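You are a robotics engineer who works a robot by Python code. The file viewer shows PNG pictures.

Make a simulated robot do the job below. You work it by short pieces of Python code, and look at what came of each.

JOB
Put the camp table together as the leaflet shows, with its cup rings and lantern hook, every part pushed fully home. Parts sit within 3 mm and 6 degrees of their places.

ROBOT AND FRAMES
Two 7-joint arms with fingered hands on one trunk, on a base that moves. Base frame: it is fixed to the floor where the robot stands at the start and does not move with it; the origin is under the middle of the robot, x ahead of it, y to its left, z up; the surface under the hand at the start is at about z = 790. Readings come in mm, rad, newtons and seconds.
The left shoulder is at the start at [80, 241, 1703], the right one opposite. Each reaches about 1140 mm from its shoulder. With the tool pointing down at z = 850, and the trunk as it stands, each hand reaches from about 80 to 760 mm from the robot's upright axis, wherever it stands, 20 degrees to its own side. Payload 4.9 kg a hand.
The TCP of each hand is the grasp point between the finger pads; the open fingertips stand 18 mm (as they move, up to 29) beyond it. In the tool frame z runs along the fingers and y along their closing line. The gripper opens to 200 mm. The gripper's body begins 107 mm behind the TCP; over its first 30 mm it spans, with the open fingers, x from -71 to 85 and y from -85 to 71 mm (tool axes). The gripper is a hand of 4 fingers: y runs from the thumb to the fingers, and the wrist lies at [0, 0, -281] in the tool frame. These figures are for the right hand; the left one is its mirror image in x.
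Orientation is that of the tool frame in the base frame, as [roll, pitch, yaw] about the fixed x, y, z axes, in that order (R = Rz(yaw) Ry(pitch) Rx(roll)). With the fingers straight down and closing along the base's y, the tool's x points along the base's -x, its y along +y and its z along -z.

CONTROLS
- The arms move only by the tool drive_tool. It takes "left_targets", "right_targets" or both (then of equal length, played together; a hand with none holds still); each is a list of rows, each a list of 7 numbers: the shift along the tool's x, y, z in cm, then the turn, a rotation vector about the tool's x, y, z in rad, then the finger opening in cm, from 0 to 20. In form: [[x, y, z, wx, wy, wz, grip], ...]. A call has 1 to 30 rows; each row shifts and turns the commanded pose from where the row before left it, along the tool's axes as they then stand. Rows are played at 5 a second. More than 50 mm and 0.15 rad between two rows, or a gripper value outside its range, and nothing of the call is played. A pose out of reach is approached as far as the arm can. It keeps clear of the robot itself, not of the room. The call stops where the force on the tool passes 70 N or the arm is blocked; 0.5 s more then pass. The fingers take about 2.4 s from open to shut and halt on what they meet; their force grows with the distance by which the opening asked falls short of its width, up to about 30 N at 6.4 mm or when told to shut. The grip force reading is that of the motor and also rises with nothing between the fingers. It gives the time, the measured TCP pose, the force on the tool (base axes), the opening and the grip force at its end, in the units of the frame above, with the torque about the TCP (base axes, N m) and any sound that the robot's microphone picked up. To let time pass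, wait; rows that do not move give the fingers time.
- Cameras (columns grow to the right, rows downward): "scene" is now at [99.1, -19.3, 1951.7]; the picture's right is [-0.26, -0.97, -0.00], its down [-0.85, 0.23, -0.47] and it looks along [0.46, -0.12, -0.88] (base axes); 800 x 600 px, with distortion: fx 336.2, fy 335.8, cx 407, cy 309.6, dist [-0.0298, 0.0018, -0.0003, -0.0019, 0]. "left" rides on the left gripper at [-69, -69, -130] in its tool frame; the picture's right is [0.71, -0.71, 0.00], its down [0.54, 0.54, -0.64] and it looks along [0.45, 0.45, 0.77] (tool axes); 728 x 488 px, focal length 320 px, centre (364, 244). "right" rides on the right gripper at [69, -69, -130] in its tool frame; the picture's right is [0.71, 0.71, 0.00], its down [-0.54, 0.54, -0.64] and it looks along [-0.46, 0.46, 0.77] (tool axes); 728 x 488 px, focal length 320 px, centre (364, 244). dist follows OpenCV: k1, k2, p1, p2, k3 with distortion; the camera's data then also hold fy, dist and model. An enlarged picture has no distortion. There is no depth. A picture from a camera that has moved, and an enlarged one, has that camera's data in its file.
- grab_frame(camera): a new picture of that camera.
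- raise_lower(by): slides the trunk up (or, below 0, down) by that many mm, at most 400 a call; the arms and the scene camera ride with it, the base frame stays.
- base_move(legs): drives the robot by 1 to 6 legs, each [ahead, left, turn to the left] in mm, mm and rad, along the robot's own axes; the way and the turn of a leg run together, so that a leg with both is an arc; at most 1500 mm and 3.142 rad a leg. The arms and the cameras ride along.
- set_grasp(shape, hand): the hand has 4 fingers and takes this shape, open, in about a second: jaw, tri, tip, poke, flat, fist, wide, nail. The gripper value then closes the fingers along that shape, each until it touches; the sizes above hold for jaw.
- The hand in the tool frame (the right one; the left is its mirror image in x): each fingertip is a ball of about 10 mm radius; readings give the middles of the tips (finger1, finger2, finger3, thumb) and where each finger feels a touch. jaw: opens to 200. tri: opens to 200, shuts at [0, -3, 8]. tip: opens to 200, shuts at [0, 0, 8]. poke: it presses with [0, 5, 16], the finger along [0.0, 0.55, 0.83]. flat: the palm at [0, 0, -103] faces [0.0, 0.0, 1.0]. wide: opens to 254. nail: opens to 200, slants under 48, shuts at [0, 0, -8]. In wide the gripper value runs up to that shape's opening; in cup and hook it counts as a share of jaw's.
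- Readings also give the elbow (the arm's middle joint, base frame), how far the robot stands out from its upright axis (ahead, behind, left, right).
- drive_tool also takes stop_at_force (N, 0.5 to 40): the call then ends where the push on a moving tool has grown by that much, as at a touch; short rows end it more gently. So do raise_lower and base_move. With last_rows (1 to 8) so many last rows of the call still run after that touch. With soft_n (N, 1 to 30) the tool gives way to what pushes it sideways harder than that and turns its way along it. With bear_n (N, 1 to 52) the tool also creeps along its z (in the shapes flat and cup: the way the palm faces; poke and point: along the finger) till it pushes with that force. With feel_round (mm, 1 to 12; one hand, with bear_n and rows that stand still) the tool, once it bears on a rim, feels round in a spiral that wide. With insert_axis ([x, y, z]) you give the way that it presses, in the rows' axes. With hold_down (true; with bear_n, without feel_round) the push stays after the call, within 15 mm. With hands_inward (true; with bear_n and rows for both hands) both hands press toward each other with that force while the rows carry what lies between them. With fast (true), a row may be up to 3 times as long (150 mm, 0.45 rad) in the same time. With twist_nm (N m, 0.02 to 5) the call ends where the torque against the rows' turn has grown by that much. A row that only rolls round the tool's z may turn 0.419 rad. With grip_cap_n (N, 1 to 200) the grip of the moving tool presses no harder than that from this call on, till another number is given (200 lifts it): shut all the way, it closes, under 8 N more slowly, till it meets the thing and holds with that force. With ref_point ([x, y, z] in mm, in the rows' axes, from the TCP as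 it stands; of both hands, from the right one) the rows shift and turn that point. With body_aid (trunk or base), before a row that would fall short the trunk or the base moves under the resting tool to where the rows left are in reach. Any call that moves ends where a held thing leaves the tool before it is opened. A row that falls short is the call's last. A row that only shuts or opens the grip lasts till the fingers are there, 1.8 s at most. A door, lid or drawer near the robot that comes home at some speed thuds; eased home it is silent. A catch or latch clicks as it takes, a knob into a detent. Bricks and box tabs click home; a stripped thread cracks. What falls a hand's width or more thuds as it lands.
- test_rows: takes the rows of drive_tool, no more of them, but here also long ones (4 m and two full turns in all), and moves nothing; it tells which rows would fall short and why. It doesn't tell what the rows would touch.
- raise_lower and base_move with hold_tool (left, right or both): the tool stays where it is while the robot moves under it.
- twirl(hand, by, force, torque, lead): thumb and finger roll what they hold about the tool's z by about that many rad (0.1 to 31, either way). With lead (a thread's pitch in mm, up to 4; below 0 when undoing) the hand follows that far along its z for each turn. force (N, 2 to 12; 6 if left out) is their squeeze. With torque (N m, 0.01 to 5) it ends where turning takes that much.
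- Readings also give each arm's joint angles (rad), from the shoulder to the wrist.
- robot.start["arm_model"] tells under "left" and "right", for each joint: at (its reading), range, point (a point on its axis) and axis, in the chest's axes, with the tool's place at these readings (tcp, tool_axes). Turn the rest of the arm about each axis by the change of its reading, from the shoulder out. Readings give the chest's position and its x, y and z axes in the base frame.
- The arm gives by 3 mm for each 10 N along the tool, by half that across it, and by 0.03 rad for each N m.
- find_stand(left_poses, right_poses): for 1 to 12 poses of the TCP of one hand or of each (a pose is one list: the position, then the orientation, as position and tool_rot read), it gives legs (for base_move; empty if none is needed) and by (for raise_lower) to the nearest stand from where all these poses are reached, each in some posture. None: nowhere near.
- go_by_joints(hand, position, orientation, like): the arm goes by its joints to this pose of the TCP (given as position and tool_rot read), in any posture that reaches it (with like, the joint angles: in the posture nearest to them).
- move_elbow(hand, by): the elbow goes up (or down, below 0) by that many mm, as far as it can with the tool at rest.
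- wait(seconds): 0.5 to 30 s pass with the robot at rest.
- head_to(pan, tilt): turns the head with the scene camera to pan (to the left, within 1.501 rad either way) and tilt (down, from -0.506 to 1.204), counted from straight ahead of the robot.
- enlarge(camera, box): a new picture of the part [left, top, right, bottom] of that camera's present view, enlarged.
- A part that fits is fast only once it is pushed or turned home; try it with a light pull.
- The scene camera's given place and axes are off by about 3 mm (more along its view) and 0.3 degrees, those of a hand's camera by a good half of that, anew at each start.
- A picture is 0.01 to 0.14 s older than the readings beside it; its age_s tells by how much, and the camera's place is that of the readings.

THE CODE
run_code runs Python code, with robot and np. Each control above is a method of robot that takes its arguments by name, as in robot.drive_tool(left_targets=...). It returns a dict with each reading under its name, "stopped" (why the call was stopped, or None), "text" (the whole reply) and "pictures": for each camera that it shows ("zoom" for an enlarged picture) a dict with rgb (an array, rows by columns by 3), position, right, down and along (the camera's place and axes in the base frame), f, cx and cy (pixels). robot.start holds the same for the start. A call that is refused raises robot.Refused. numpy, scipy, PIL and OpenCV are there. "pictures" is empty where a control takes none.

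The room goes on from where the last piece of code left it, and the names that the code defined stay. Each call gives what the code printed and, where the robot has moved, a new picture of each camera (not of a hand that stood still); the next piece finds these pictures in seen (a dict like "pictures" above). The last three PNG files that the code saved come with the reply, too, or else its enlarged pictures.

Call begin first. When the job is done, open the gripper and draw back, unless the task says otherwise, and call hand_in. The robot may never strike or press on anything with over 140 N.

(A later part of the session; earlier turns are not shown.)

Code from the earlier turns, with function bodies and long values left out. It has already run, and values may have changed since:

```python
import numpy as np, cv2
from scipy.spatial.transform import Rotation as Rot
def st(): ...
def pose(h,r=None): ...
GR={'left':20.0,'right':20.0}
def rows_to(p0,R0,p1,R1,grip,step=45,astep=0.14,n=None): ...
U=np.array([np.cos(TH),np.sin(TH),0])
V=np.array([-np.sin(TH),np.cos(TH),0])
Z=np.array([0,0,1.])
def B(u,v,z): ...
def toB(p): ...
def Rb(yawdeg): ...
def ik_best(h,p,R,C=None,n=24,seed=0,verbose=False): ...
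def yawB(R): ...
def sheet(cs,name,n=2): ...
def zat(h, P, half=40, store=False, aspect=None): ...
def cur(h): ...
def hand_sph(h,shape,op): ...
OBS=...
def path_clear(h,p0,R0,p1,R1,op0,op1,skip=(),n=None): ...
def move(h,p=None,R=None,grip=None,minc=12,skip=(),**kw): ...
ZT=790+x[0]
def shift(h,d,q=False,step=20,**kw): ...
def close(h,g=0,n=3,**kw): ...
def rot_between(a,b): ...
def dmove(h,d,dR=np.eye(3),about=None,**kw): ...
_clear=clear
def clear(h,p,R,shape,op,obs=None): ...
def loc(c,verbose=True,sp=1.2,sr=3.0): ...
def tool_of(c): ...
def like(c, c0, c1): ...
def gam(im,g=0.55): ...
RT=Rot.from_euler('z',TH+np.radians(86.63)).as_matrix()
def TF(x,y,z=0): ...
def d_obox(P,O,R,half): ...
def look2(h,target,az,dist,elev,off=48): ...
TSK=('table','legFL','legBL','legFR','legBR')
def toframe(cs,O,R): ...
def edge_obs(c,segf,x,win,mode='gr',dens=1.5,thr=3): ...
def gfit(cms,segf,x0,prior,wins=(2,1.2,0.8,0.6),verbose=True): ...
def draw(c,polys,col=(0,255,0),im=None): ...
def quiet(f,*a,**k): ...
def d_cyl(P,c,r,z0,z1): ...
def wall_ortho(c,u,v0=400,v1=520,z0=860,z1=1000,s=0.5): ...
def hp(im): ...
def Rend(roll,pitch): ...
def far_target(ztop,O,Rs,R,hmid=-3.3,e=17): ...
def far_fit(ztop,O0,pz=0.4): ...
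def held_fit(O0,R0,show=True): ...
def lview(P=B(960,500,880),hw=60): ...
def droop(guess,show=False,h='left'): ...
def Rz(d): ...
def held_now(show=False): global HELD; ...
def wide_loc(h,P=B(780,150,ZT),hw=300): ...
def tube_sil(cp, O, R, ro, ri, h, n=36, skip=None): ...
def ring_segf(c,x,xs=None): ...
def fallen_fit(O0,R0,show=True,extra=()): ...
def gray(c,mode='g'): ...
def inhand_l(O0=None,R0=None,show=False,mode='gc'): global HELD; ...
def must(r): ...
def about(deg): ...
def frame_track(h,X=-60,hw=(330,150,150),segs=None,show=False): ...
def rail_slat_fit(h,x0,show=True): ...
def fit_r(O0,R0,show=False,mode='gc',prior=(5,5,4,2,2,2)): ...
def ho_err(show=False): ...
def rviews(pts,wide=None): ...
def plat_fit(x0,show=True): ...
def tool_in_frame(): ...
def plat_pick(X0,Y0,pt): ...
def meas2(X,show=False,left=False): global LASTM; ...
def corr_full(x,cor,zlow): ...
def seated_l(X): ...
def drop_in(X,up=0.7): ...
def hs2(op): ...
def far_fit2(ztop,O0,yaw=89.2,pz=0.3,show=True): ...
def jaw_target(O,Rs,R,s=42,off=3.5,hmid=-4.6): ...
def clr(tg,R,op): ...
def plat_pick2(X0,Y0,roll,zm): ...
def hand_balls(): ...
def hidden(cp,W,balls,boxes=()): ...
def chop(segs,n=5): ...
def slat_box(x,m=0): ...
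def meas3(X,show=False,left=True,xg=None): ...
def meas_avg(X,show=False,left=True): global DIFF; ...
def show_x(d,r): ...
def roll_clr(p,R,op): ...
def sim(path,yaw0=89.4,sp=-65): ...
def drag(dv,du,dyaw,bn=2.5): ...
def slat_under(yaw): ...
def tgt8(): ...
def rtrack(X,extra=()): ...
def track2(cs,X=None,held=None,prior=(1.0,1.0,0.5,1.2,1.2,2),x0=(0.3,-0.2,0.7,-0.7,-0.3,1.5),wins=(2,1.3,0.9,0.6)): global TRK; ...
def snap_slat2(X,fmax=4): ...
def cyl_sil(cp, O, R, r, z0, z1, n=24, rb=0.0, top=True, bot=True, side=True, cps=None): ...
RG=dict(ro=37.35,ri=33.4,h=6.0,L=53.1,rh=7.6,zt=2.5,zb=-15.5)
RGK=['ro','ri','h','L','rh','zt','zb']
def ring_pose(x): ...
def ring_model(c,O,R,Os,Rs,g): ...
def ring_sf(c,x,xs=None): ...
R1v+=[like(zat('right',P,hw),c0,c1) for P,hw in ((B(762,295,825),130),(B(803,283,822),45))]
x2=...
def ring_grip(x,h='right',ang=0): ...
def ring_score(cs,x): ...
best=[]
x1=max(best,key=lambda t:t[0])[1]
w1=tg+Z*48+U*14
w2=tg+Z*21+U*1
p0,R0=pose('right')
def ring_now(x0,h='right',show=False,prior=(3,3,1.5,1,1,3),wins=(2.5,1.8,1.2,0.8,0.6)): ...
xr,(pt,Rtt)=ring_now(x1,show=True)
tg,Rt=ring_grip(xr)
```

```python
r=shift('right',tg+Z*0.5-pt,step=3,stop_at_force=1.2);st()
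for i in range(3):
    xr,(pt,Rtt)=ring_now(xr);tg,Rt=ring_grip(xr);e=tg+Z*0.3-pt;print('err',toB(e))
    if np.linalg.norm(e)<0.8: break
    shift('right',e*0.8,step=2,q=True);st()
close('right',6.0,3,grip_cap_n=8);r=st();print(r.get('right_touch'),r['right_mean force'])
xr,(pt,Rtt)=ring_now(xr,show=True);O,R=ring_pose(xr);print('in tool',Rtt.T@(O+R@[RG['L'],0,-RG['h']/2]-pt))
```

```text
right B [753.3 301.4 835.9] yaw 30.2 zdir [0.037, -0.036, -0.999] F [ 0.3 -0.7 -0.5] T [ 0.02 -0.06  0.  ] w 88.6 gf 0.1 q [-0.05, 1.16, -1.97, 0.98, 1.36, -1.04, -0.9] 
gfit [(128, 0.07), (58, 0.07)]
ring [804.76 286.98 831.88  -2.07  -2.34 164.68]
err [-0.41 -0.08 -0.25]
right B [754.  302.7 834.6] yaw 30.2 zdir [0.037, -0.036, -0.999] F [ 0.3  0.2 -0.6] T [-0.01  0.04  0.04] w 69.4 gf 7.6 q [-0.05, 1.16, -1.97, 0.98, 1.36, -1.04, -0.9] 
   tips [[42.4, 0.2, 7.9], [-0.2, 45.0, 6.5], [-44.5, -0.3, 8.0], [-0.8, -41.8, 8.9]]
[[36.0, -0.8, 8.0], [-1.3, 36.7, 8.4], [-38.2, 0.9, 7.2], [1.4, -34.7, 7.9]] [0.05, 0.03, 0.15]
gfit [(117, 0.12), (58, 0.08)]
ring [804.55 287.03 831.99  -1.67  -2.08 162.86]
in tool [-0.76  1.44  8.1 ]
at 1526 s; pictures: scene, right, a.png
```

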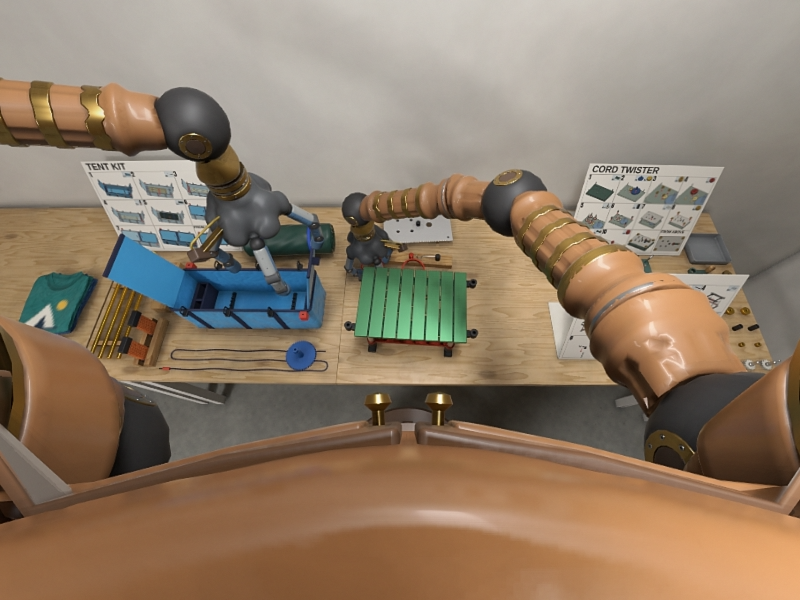

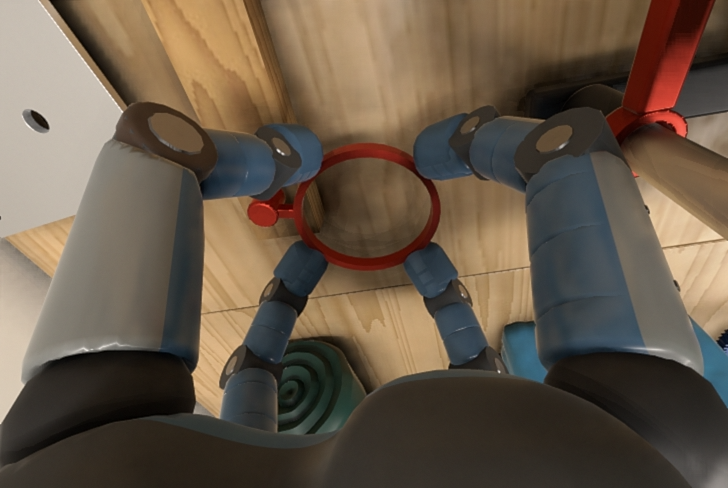

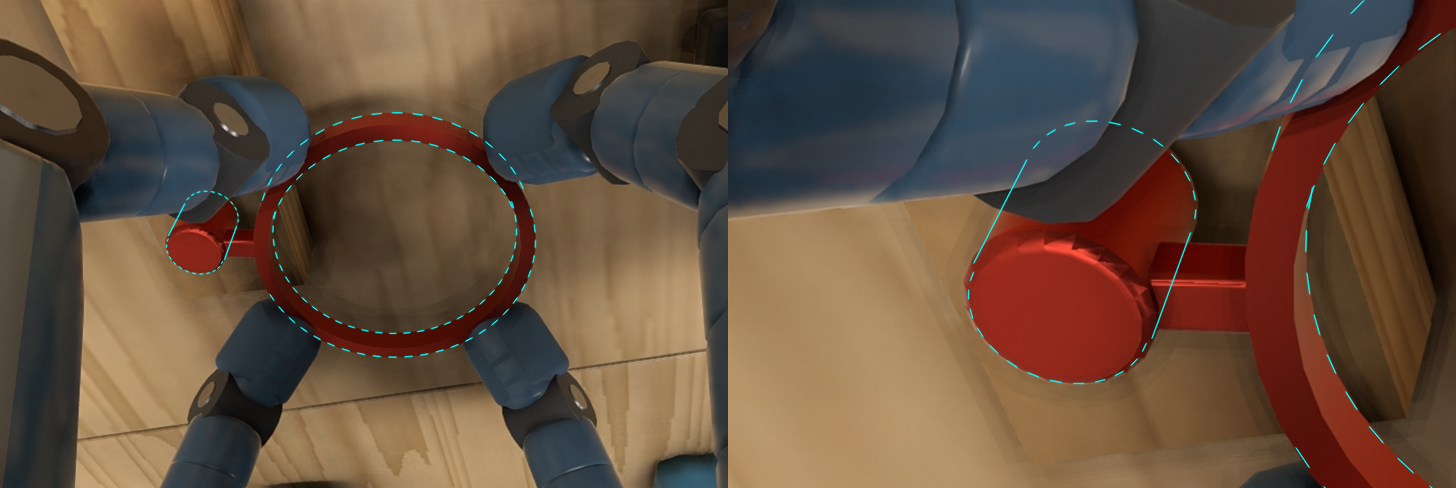

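```python
def ring_tool(h,x,pt,Rtt):
    O,R=ring_pose(x);return (Rtt.T@(O-pt),Rtt.T@R)
def ring_from_tool(h,held,p=None,R=None):
    if p is None: p,R=pose(h)
    O=p+R@held[0];Rr=R@held[1];Rl=np.c_[U,V,Z].T@Rr
    yaw=np.degrees(np.arctan2(Rl[1,0],Rl[0,0]))%360
    t=toB(np.degrees(Rot.from_matrix(rot_between(Z,Rr[:,2])).as_rotvec()))
    return np.r_[toB(O),t[0],t[1],yaw]
RH=ring_tool('right',xr,pt,Rtt);print(ring_from_tool('right',RH,pt,Rtt))
O,R=ring_pose(xr)
dR=rot_between(R[:,2],Z)
r=dmove('right',Z*2.0,dR,about=O+R@[0,0,-23],stop_at_force=2.5);print(r.get('right_touch'))
for i in range(4):
    r=shift('right',Z*4.5,step=1.5,stop_at_force=2.5,q=True);print(toB(pose('right')[0]),r['right_ft_force'],r['stopped'])
    if r['stopped']: break
r=st();print(r.get('right_touch'))
xr,(pt,Rtt)=ring_now(ring_from_tool('right',RH),show=True);RH=ring_tool('right',xr,pt,Rtt);print(RH[0])
```

```text
[804.55 287.04 831.99  -1.66  -2.08 162.88]
right B [754.8 300.9 839.8] yaw 30.1 zdir [-0.002, -0.01, -1.0] F [ 0.9 -0.7 -0.8] T [ 0.02 -0.   -0.02] w 69.3 gf 8.3 q [-0.04, 1.16, -1.94, 0.97, 1.4, -1.05, -0.96] 
[[36.1, -0.2, 7.8], [-0.3, 38.4, 7.7], [-38.0, 2.6, 7.8], [1.0, -35.0, 8.2]]
[755.08 300.78 843.2 ] [0.2, -0.1, 0.3] None
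[754.18 302.61 848.6 ] [-0.3, 0.3, 0.6] None
[754.99 301.89 852.4 ] [0.5, 0.2, -0.1] None
[753.44 303.03 857.7 ] [-0.6, -0.6, -0.5] None
[[36.3, -0.8, 8.1], [-1.2, 37.8, 6.9], [-37.2, 1.0, 8.4], [0.7, -34.1, 8.1]]
gfit [(122, 0.1), (60, 0.11)]
ring [804.39 287.18 853.48  -0.02   0.25 163.06]
[-36.4  -37.31   4.92]
at 1531 s; pictures: scene, right, a.png
```

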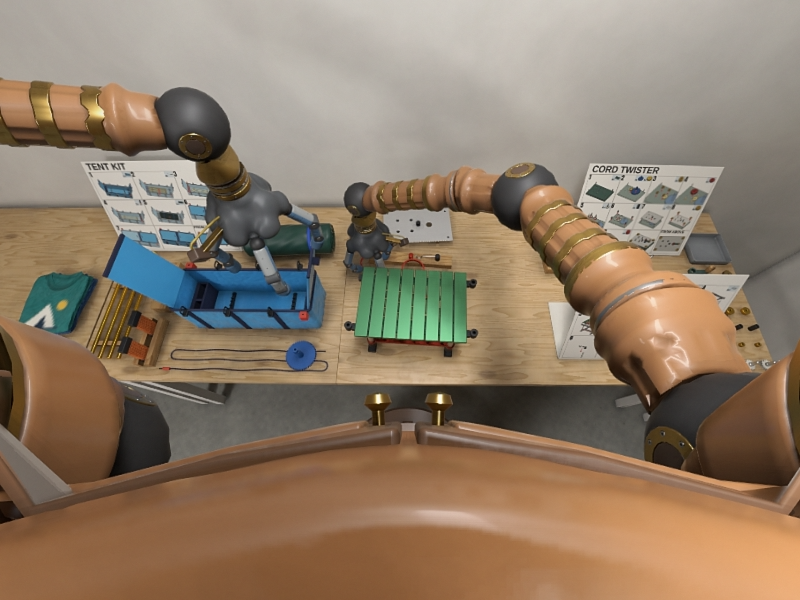

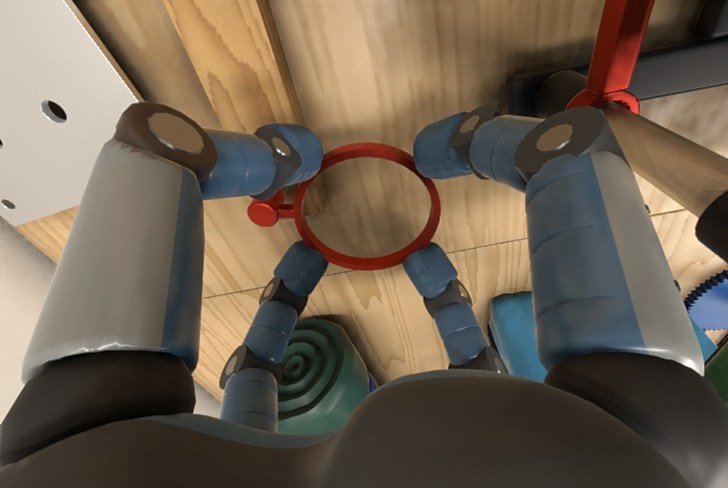

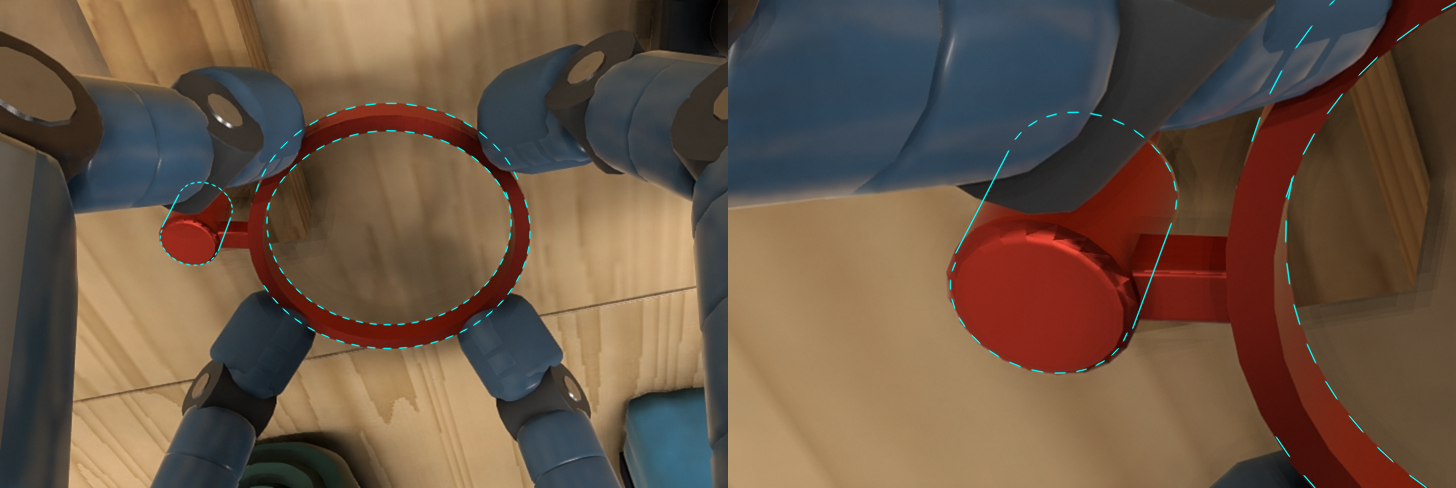

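```python
r=must(shift('right',Z*10,step=3,stop_at_force=2.5))
r=must(move('right',B(772,298,900),minc=6,step=8))
r=must(move('right',B(775,290,1050),minc=8,step=20));print(r.get('right_touch'))
BOSS={'R':(-165.2,74.6),'L':(165.2,74.6),'P':(-165.2,-74.6)}
RRING=RT@np.array([[0,-1,0],[1,0,0],[0,0,1.]])
def ring_tcp(side,ztop,held):
    O=TF(*BOSS[side],ztop);R=RRING@held[1].T
    return O-R@held[0],R
p,R=ring_tcp('R',24.6+60,RH);print(toB(p),yawB(R))
r=must(move('right',B(600,120,1080),R,step=25,astep=0.05))
r=must(move('right',p,R,step=22));print(r.get('right_touch'),toB(r['right_elbow']))
for az,dist,el in ((200,220,25),(215,220,25),(230,230,25),(180,220,25)):
    pl,Rl=look2('left',TF(*BOSS['R'],15),az,dist,el);print(az,toB(pl),yawB(Rl),Rl[:,2],{k:v for k,v in clear('left',pl,Rl,'jaw',140).items() if v<50},ik_best('left',pl,Rl) if False else '')
```

```text
right B [755.3 301.  867.1] yaw 30.1 zdir [-0.002, -0.01, -1.0] F [ 0.1 -0.6 -0.1] T [ 0.   -0.01  0.03] w 69.3 gf 8.0 q [-0.0, 1.19, -1.93, 1.05, 1.38, -1.09, -0.92] 
right B [771.5 298.3 899.2] yaw 30.0 zdir [-0.001, -0.007, -1.0] F [-0.2 -0.3  0.4] T [0.01 0.02 0.02] w 69.3 gf 7.8 q [0.02, 1.24, -1.92, 1.08, 1.42, -1.12, -0.93] 
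right B [ 774.2  290.4 1050.2] yaw 30.2 zdir [0.0, -0.009, -1.0] F [ 0.6  0.1 -0.8] T [0.01 0.   0.01] w 69.3 gf 8.1 q [0.13, 1.44, -1.85, 1.34, 1.5, -1.27, -0.84] 
[[36.4, -1.1, 7.8], [-0.9, 38.7, 7.4], [-38.1, 1.6, 7.9], [0.5, -34.8, 7.9]]
[ 425.97   14.28 1036.48] 43.77362256860982
right B [ 600.1  120.8 1080.5] yaw 43.6 zdir [0.005, -0.003, -1.0] F [-0.7 -0.2 -0.6] T [-0.01 -0.   -0.01] w 69.2 gf 8.1 q [0.57, 1.56, -1.98, 2.12, 1.33, -1.23, -0.74] 
right B [ 426.6   15.3 1036.9] yaw 43.6 zdir [-0.004, -0.012, -1.0] F [-0.3  0.5  0. ] T [-0.01  0.04 -0.03] w 68.9 gf 8.2 q [0.82, 1.52, -2.27, 2.52, 0.94, -1.25, -0.49] 
[[36.5, -0.9, 7.5], [-0.9, 37.6, 6.6], [-37.6, 2.2, 7.6], [1.0, -35.1, 7.3]] [ 493.27 -359.17 1475.1 ]
200 [542.04  35.77 959.34] 63.72047703119128 [-0.29 -0.03 -0.96] {'legFR': 21.7, 'legBR': 38.1, 'table': -14.0, 'other': 1.1} 
215 [533.84  51.53 959.34] 78.72047703119128 [-0.27 -0.1  -0.96] {'legFR': 27.0, 'legBR': 9.0, 'table': -14.0, 'other': -6.5} 
230 [527.66  71.57 963.57] 93.72047703119128 [-0.24 -0.17 -0.96] {'legFR': 34.5, 'legBR': 13.6, 'table': -12.0, 'other': -4.5} 
180 [546.15  12.49 959.34] 43.72047703119128 [-0.28  0.08 -0.96] {'legFR': 21.5, 'legBR': 14.8, 'table': -14.0, 'other': 14.0}
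at 1542 s; pictures: scene, right
```

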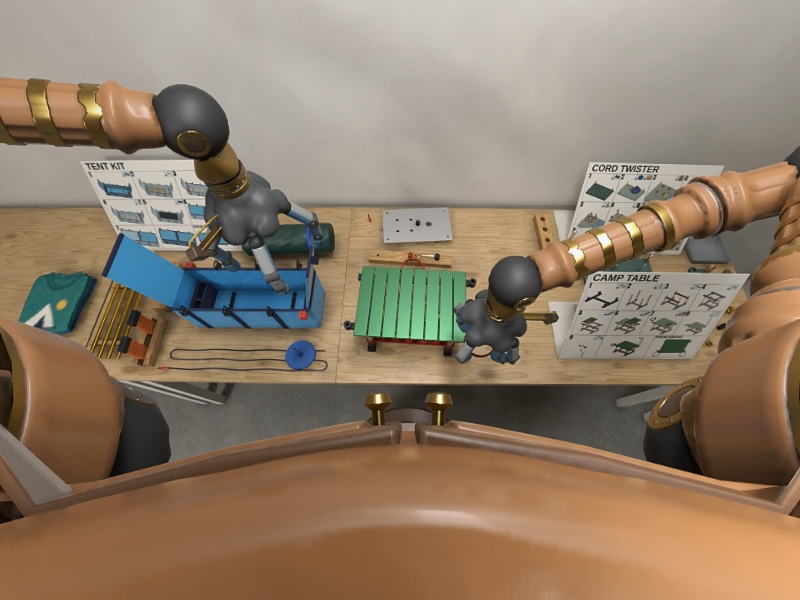

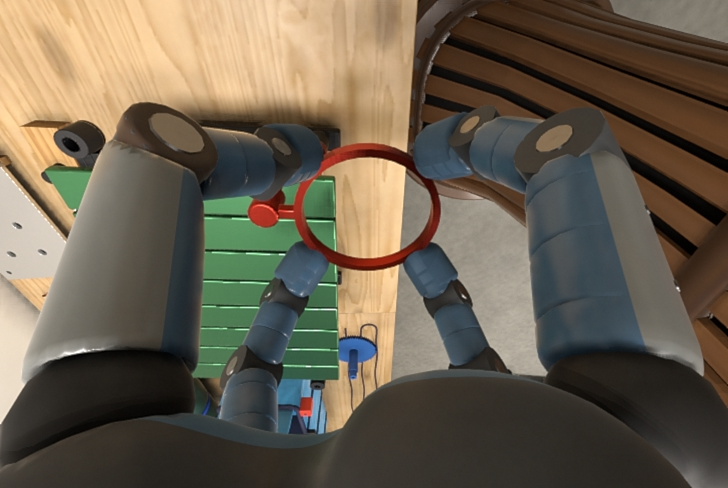

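```python
def cam_of(h,p,R):
    o=np.array([69,-69,-130.]) if h=='right' else np.array([-69,-69,-130.])
    ax=np.array([[0.71,0.71,0],[-0.54,0.54,-0.64],[-0.46,0.46,0.77]]) if h=='right' else np.array([[0.71,-0.71,0],[0.54,0.54,-0.64],[0.45,0.45,0.77]])
    return p+R@o,R@ax.T
def view_search(h,T,other,azs,dists,els,offs,minc=18,pts=None):
    o='left' if h=='right' else 'right';po,Ro,sho,opo=other
    so=hand_sph(o,sho,opo);Po=np.c_[po+so[:,:3]@Ro.T,so[:,3]];out=[]
    pts=np.array([T]) if pts is None else np.array(pts)
    for az in azs:
      for d in dists:
        for el in els:
          for off in offs:
            p,R=look2(h,T,az,d,el,off);s=hand_sph(h,'jaw',140);P=p+s[:,:3]@R.T
            c=min(_clear(h,p,R,'jaw',140).values());co=(np.linalg.norm(P[:,None]-Po[None,:,:3],axis=2)-s[:,3][:,None]-Po[None,:,3]).min()
            cp,Rc=cam_of(h,p,R);own=np.c_[P,s[:,3]][s[:,2]>-118]
            if min(c,co)<minc or hidden(cp,pts,np.vstack([Po,own])).any(): continue
            t=robot.test_rows(**{h+'_targets':rows_to(*pose(h),p,R,GR[h],n=12)})['text']
            out.append((az,d,el,off,toB(p).round(0),round(c),round(co),t[:60]))
    return out
pf_,Rf_=ring_tcp('R',24.6+14,RH)
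T=TF(*BOSS['R'],14)
res=view_search('left',T,(pf_,Rf_,'jaw',70),(180,195,210),(280,330),(25,32),(25,40,55),pts=[T,T-Z*7,T+Z*10])
for r_ in res: print(r_)
```

```text
(180, 280, 25, 25, array([ 574.,   12., 1043.]), 32, 25, 'every row is in reach\nleft fingertips at the last pose, as n')
(180, 280, 32, 40, array([ 583.,   12., 1016.]), 23, 19, 'every row is in reach\nleft fingertips at the last pose, as n')
(180, 330, 25, 25, array([ 619.,   12., 1064.]), 54, 74, 'every row is in reach\nleft fingertips at the last pose, as n')
(180, 330, 25, 40, array([ 634.,   12., 1024.]), 30, 71, 'every row is in reach\nleft fingertips at the last pose, as n')
(180, 330, 25, 55, array([658.,  12., 990.]), 24, 93, 'every row is in reach\nleft fingertips at the last pose, as n')
(180, 330, 32, 25, array([ 605.,   12., 1080.]), 75, 61, 'every row is in reach\nleft fingertips at the last pose, as n')
(180, 330, 32, 40, array([ 625.,   12., 1043.]), 52, 62, 'every row is in reach\nleft fingertips at the last pose, as n')
(180, 330, 32, 55, array([ 654.,   12., 1011.]), 39, 84, 'every row is in reach\nleft fingertips at the last pose, as n')
(195, 330, 25, 25, array([ 614.,   49., 1064.]), 54, 62, 'every row is in reach\nleft fingertips at the last pose, as n')
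(195, 330, 25, 40, array([ 628.,   53., 1024.]), 25, 57, 'every row is in reach\nleft fingertips at the last pose, as n')
(195, 330, 25, 55, array([652.,  59., 990.]), 18, 79, 'every row is in reach\nleft fingertips at the last pose, as n')
(195, 330, 32, 25, array([ 601.,   45., 1080.]), 75, 49, 'every row is in reach\nleft fingertips at the last pose, as n')
(195, 330, 32, 40, array([ 620.,   51., 1043.]), 50, 49, 'every row is in reach\nleft fingertips at the last pose, as n')
(195, 330, 32, 55, array([ 648.,   58., 1011.]), 38, 70, 'every row is in reach\nleft fingertips at the last pose, as n')
(210, 330, 25, 25, array([ 600.,   83., 1064.]), 54, 51, 'every row is in reach\nleft fingertips at the last pose, as n')
(210, 330, 25, 40, array([ 613.,   90., 1024.]), 25, 45, 'every row is in reach\nleft fingertips at the last pose, as n')
(210, 330, 32, 25, array([ 588.,   76., 1080.]), 75, 38, 'every row is in reach\nleft fingertips at the last pose, as n')
(210, 330, 32, 40, array([ 605.,   86., 1043.]), 50, 37, 'every row is in reach\nleft fingertips at the last pose, as n')
(210, 330, 32, 55, array([ 630.,  100., 1011.]), 33, 57, 'every row is in reach\nleft fingertips at the last pose, as n')
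at 1542 s; pictures: scene
```

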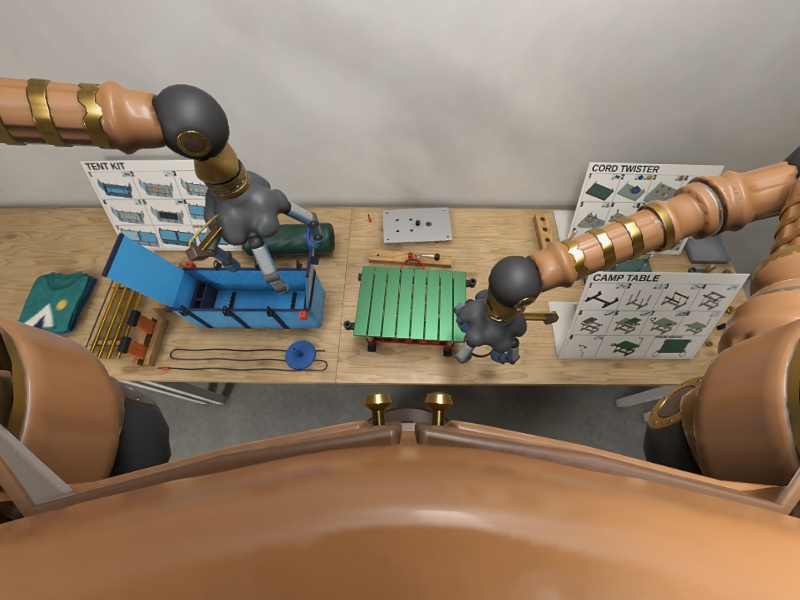

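```python
pl,Rl=look2('left',T,195,330,30,40)
move('left',B(640,260,1200),Rb(135))
move('left',pl+Z*70,Rl,step=30,astep=0.1)
move('left',pl,Rl,step=20)
p,R=ring_tcp('R',24.6+32,RH)
r=must(move('right',p,R,step=8,skip=TSK));st()
cl=[zat('left',TF(*BOSS['R'],25),hw) for hw in (75,35)]
sheet([gam(c['rgb'])[::-1,::-1] for c in cl],'a.png')
```

```text
left B [ 643.1  260.9 1198.7] yaw 135.0 zdir [-0.003, 0.002, -1.0] F [-0.6  0.3 -0.1] T [ 0.   -0.04 -0.02] w 138.6 gf 0.0 q [0.61, 1.74, -1.8, 2.08, 1.61, -1.29, -0.92] 
left B [ 626.9   50.3 1106.2] yaw 58.3 zdir [-0.332, -0.089, -0.939] F [-0.3  0.1 -0.2] T [ 0.    0.02 -0.01] w 138.6 gf 0.1 q [0.18, 1.42, -1.76, 1.56, 1.78, -1.37, -2.34] 
left B [ 625.2   50.7 1037.3] yaw 58.3 zdir [-0.332, -0.089, -0.939] F [0.1 0.7 0.7] T [ 0.03  0.01 -0.02] w 138.6 gf 0.0 q [0.16, 1.34, -1.82, 1.49, 1.72, -1.3, -2.39] 
right B [ 425.9   14.5 1009.1] yaw 43.5 zdir [0.005, -0.008, -1.0] F [ 0.3 -0.1  0.6] T [-0.    0.05  0.  ] w 68.9 gf 7.6 q [0.81, 1.47, -2.33, 2.48, 0.87, -1.24, -0.48]
at 1552 s; pictures: scene, right, left, a.png
```

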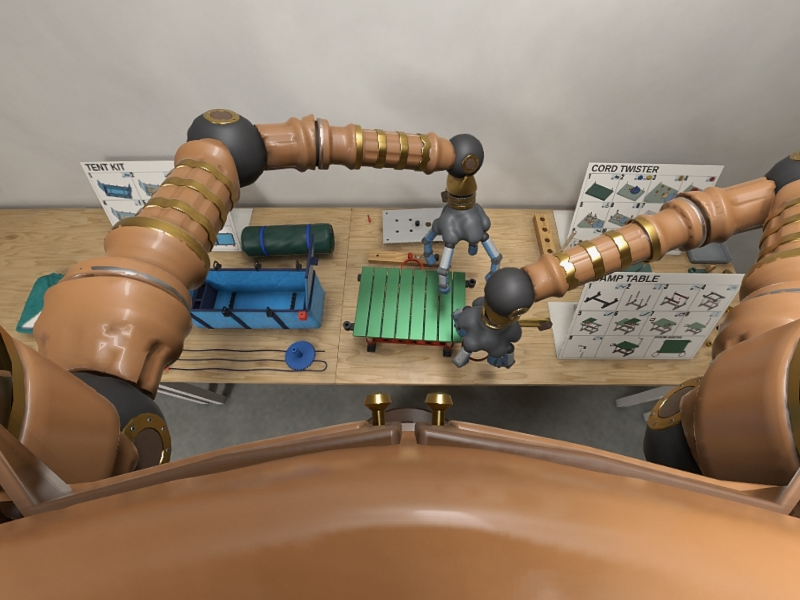

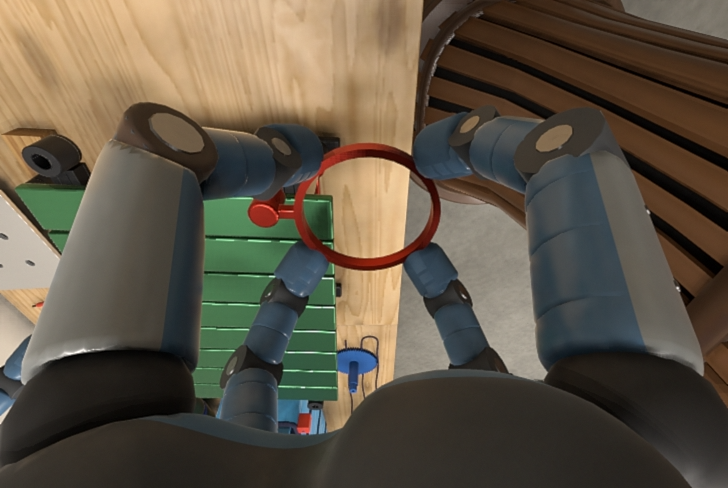

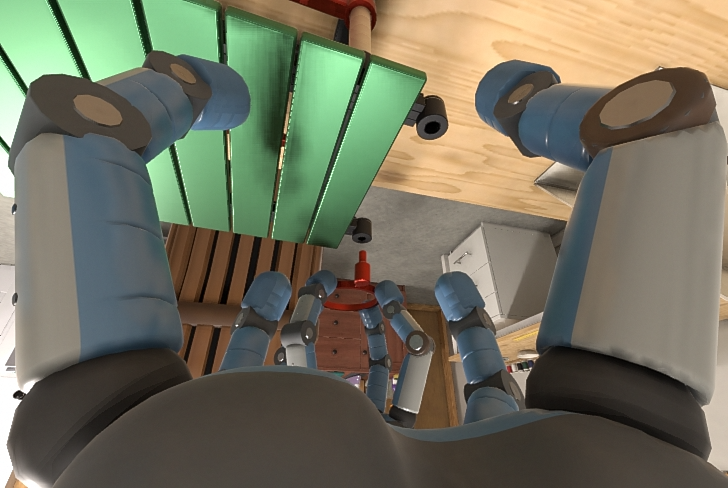

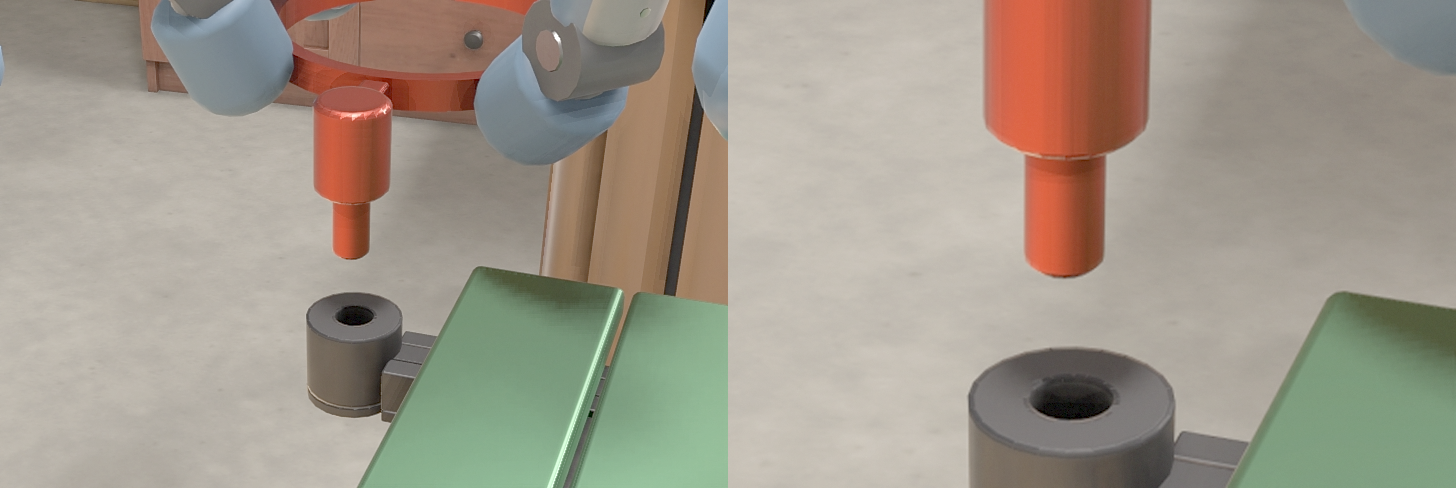

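```python
RG.update(rp=3.85,zp=-33.0);RGK=['ro','ri','h','L','rh','zt','zb','rp','zp']
def ring_sf(c,x,xs=None):
    xs=x if xs is None else xs
    g=dict(zip(RGK,x[6:])) if len(x)>6 else RG
    O,R=ring_pose(x);Os,Rs=ring_pose(xs);q=Rs.T@(c['p']-Os)
    if c.get('pin'):
        out=cyl_sil(c['p'],O,R,g['rh'],g['zb'],g['zt'],rb=1.0,cps=q,top=False)
        out+=cyl_sil(c['p'],O,R,g['rp'],g['zp']+1.0,g['zb']-2.5,cps=q,top=False,bot=False)
        out+=cyl_sil(c['p'],O,R,g['rp']-0.5,g['zp']+0.2,g['zb'],cps=q,top=False,side=False)
    else: out=ring_model(c,O,R,Os,Rs,g)
    if 'keep' not in c or c['keep'] is None: return out
    return [s for s,k in zip(out,c['keep']) if k]
def ring_meas(h,side,held,show=False,shape_fit=False):
    o='left' if h=='right' else 'right';bx,by=BOSS[side];sg=np.sign(bx)
    x0=ring_from_tool(h,held);O,R=ring_pose(x0);pb=toB(pose(h)[0])
    c0=zat(h,B(pb[0]+60,pb[1]+sg*60,ZT),340);c1=loc(c0)
    fv=[like(zat(h,P,hw),c0,c1) for P,hw in ((TF(bx,-74.5,4),70),(TF(sg*120,105,8),60),(TF(-sg*60,105,8),50))]+[c1]
    Oh,Rh=track2(fv);th=TRK
    ch=toframe([like(zat(h,P,hw),c0,c1) for P,hw in ((O+R@[RG['L']-8,0,-3],170),(O-Z*3,50))],Oh,Rh)
    xh=gfit([(c,'rr') for c in ch],ring_sf,x0,(3,3,2,1,1,3),wins=(2.5,1.8,1.2,0.8,0.6))
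    fo=[zat(o,P,hw) for P,hw in ((TF(bx,by,4),35),(TF(bx,-74.5,4),60),(TF(sg*70,105,8),100))]+[cur(o)]
    Oo,Ro=track2(fo,prior=(2,2,1.2,2,2,3),x0=(0,0,0.5,0,0,1.5),wins=(2.5,1.8,1.2,0.8,0.6));to=TRK
    co=toframe([zat(o,O-Z*22,35)],Oo,Ro);co[0]['pin']=True
    cms=[(c,'rr') for c in ch+co]
    if shape_fit:
        xs=gfit(cms,ring_sf,np.r_[xh,[RG[k] for k in RGK]],(1,1,1,.5,.5,1,.02,.02,.02,.2,.2,.3,1,.5,3),wins=(2.5,1.8,1.2,0.8,0.6));print('shape',dict(zip(RGK,xs[6:].round(2))));RG.update(dict(zip(RGK,xs[6:])))
    x=gfit(cms,ring_sf,xh,(1,1,1,.5,.5,1),wins=(1.8,1.2,0.8,0.6))
    xo=gfit(cms[-1:],ring_sf,x,(1,1,1,.05,.05,.01),wins=(1.2,0.8,0.6))
    def tip(x):
        O,R=ring_pose(x);return RT.T@(O+R@[0,0,RG['zp']]-TF(bx,by,7.1))
    O,R=ring_pose(x);rv=np.degrees(RT.T@Rot.from_matrix(R@RRING.T).as_rotvec())
    print('tip own',tip(xh),'other',tip(xo),'both',tip(x),'rot',rv)
    if show:
        def dr(t,i):
            c=t[0][i][0];return draw(c,[s for (cc,m),ss in zip(*t) if cc['rgb'] is c['rgb'] for s in ss])
        sheet([dr(th,0),dr(th,-1),dr(to,0)[::-1,::-1],dr(to,-1)[::-1,::-1],draw(ch[0],[np.array(s) for s in ring_sf(ch[0],x)],(0,255,255)),draw(co[0],[np.array(s) for s in ring_sf(co[0],x)],(0,255,255),im=gam(co[0]['rgb']))[::-1,::-1]],'a.png')
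    global LASTR;LASTR=(tip(xh),tip(xo),x,tool_of(ch[0]))
    return tip(x),rv
tp,rv=ring_meas('right','R',RH,True,True)
```

```text
loc n 1038 corr [-1.3   0.73  0.9  -0.24  2.81  0.64] med 0.14
gfit [(53, 0.15), (6, 0.06), (20, 0.07), (54, 0.07), (90, 0.29), (82, 0.38)]
track2 [ 0.1  -0.26  0.61 -1.04 -0.86  2.09]
gfit [(119, 0.12), (53, 0.14)]
gfit [(51, 0.16), (12, 0.46), (50, 0.27), (7, 0.61), (31, 0.17), (69, 0.12), (92, 0.3), (106, 0.27)]
track2 [ 0.81 -0.9   1.07  1.76 -0.29  1.27]
gfit [(122, 0.14), (53, 0.17), (58, 0.06)]
shape {'ro': np.float64(37.1), 'ri': np.float64(33.2), 'h': np.float64(6.45), 'L': np.float64(52.6), 'rh': np.float64(7.73), 'zt': np.float64(1.16), 'zb': np.float64(-18.79), 'rp': np.float64(3.83), 'zp': np.float64(-34.23)}
gfit [(121, 0.13), (51, 0.12), (58, 0.06)]
gfit [(58, 0.06)]
tip own [-0.71 -0.37 15.86] other [-0.84 -0.41 15.77] both [-0.84 -0.36 15.79] rot [-0.32  0.15 -0.36]
at 1552 s; pictures: a.png
```

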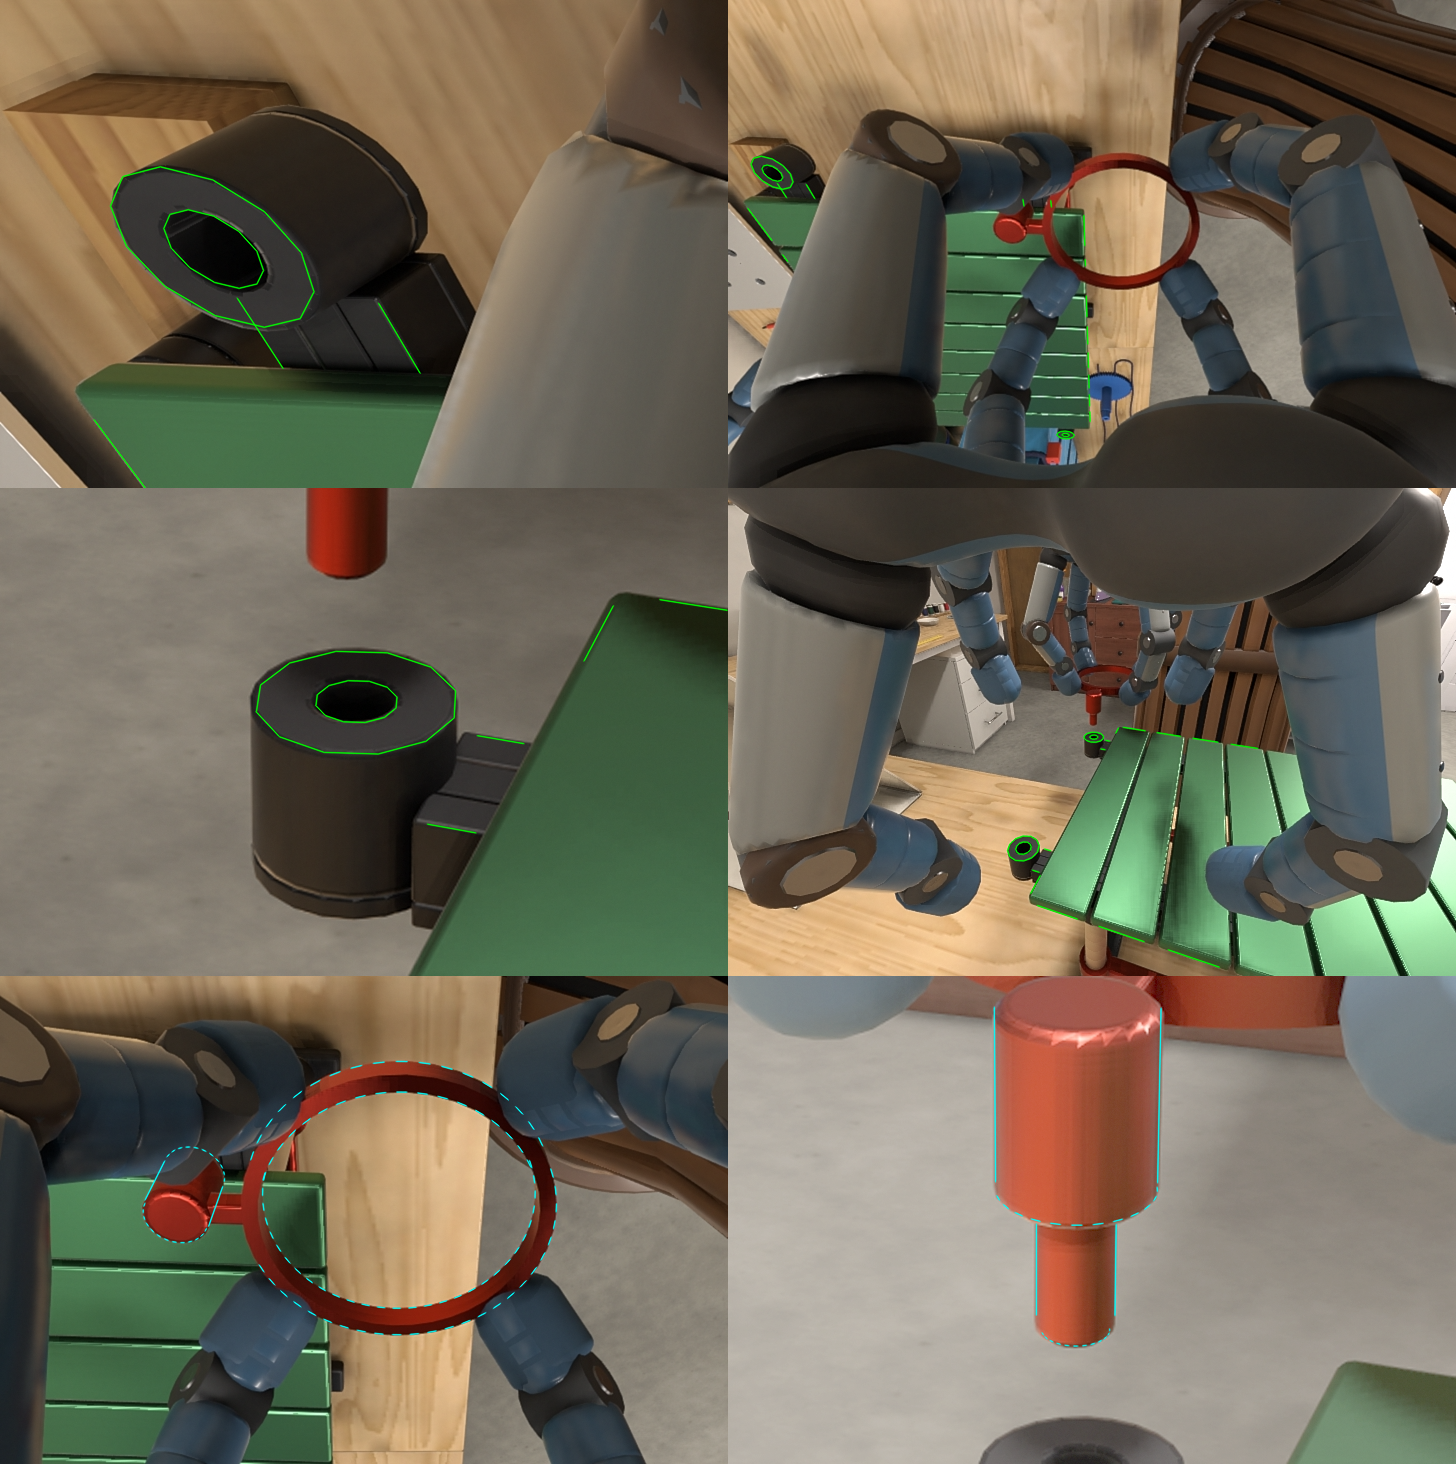

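```python
def ring_step(h,side,tp,rv,zt,gain=0.8,rot=True):
    d=RT@np.array([-gain*tp[0],-gain*tp[1],zt-tp[2]])
    if rot and np.linalg.norm(rv)>0.7:
        r=dmove(h,d,Rot.from_rotvec(RT@np.radians(-0.7*rv)).as_matrix(),about=TF(*BOSS[side],7.1)+RT@tp,q=True)
    else: r=shift(h,d,step=4,q=True)
    must(r);r=st();return r
r=ring_step('right','R',tp,rv,3.0)
tp,rv=quiet(ring_meas,'right','R',RH);print(tp,rv,LASTR[:2])
fo=[zat('left',P,hw) for P,hw in ((TF(-165.2,74.6,4),35),(TF(-165.2,-74.5,4),60),(TF(-70,105,8),100))]+[cur('left')]
Oo,Ro=track2(fo,prior=(2,2,1.2,2,2,3),x0=(0,0,0.5,0,0,1.5),wins=(2.5,1.8,1.2,0.8,0.6))
O,R=ring_pose(LASTR[2])
cc=toframe([zat('left',O-Z*5,25),zat('left',TF(-165.2,74.6,10),20)],Oo,Ro)
th=np.linspace(0,2*np.pi,40)
def circ3(O,R,r,z): return np.array([O+R@[r*np.cos(t),r*np.sin(t),z] for t in th])
ims=[draw(cc[0],[circ3(O,R,RG['rh']-0.9,RG['zt']),circ3(O+R@[RG['L'],0,0],R,RG['ri'],0)],(0,255,255),im=gam(cc[0]['rgb']))[::-1,::-1],draw(cc[1],[circ3(TF(-165.2,74.6,7.1),RT,4.15,0),circ3(O,R,RG['rp'],RG['zp']+0.7)],(0,255,255),im=gam(cc[1]['rgb']))[::-1,::-1]]
sheet(ims,'a.png')
```

```text
[-0.05 -0.83  2.75] [-0.6   0.24 -0.12] (array([ 0.38, -0.81,  2.6 ]), array([-0.05, -0.96,  2.74]))
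gfit [(51, 0.13), (13, 0.4), (50, 0.29), (7, 0.6), (28, 0.19), (71, 0.14), (84, 0.32), (103, 0.25)]
track2 [ 0.75 -0.89  1.03  1.53 -0.09  1.47]
at 1554 s; pictures: scene, right, a.png
```

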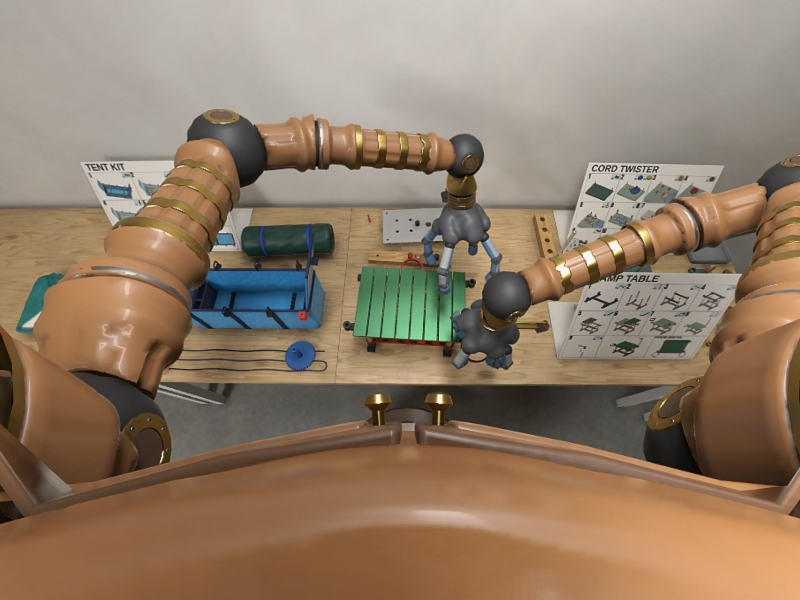

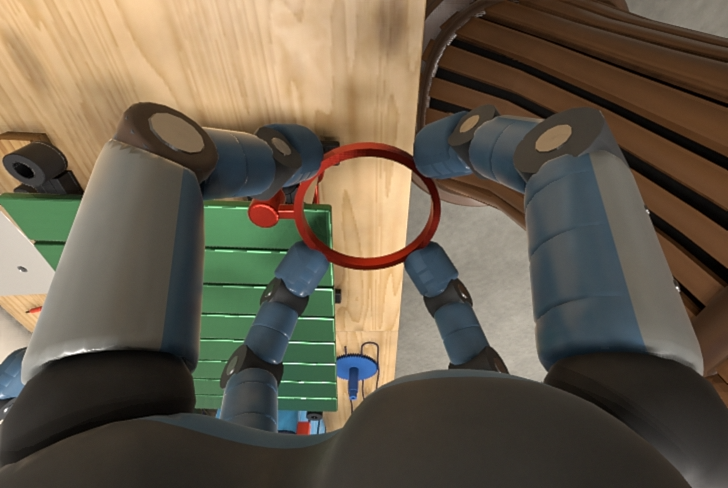

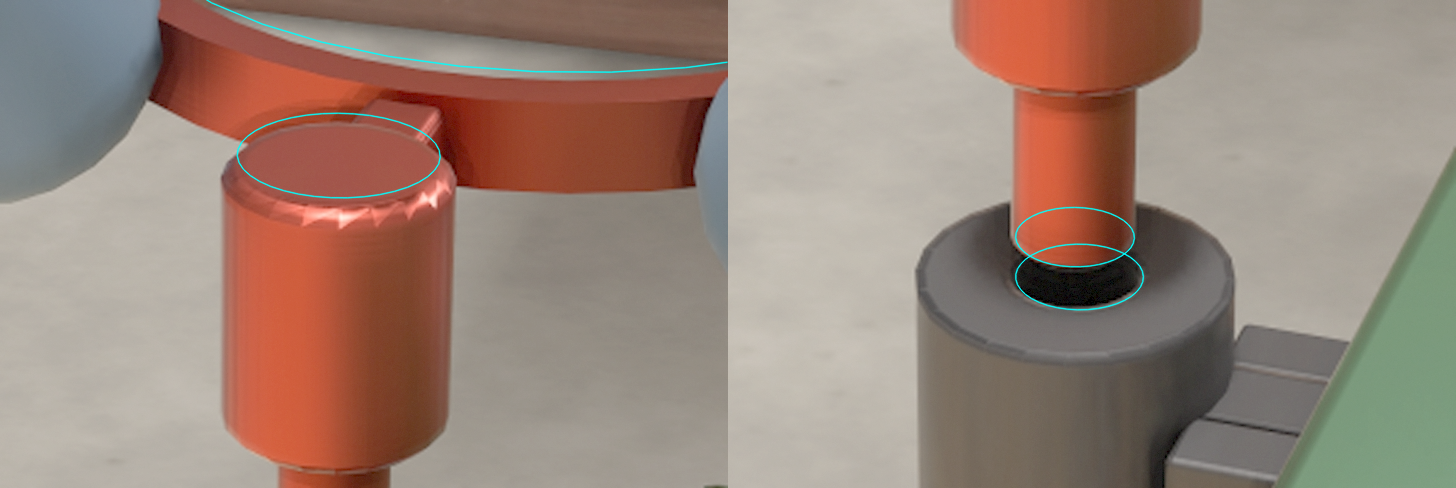

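```python
def ring_insert(h,side,held,tp,rv,zs,fstop=1.2):
    for zt in zs:
        r=ring_step(h,side,tp-[-0.15*(side=='R'),0,0],rv,zt,gain=0.7,rot=zt>0)
        F=RT.T@np.array(r[h+'_mean force'])
        tp,rv=quiet(ring_meas,h,side,held);print('want',zt,'tip',tp,'rot',rv,'F',F.round(1),'T',(RT.T@np.array(r[h+'_torque'])).round(2))
        if F[2]>fstop or tp[2]>zt+1.3: break
    return tp,rv
tp,rv=ring_insert('right','R',RH,tp,rv,[1.8,0.6,-1,-3,-5.5])
cc=[zat('left',TF(-165.2,74.6,12),hw) for hw in (25,70)];sheet([gam(c['rgb'])[::-1,::-1] for c in cc],'a.png')
```

```text
want 1.8 tip [-0.16  0.01  2.11] rot [-0.62  0.09 -0.08] F [-0.1 -0.2 -0.1] T [0.06 0.02 0.  ]
want 0.6 tip [-0.18  0.82  0.5 ] rot [-0.59  0.13 -0.01] F [0.1 0.2 0.4] T [ 0.02 -0.03  0.01]
want -1 tip [-0.43  0.12 -0.9 ] rot [-0.42 -0.26  0.13] F [0.1 1.5 1.3] T [-0.01  0.02  0.  ]
at 1556 s; pictures: scene, right, a.png
```

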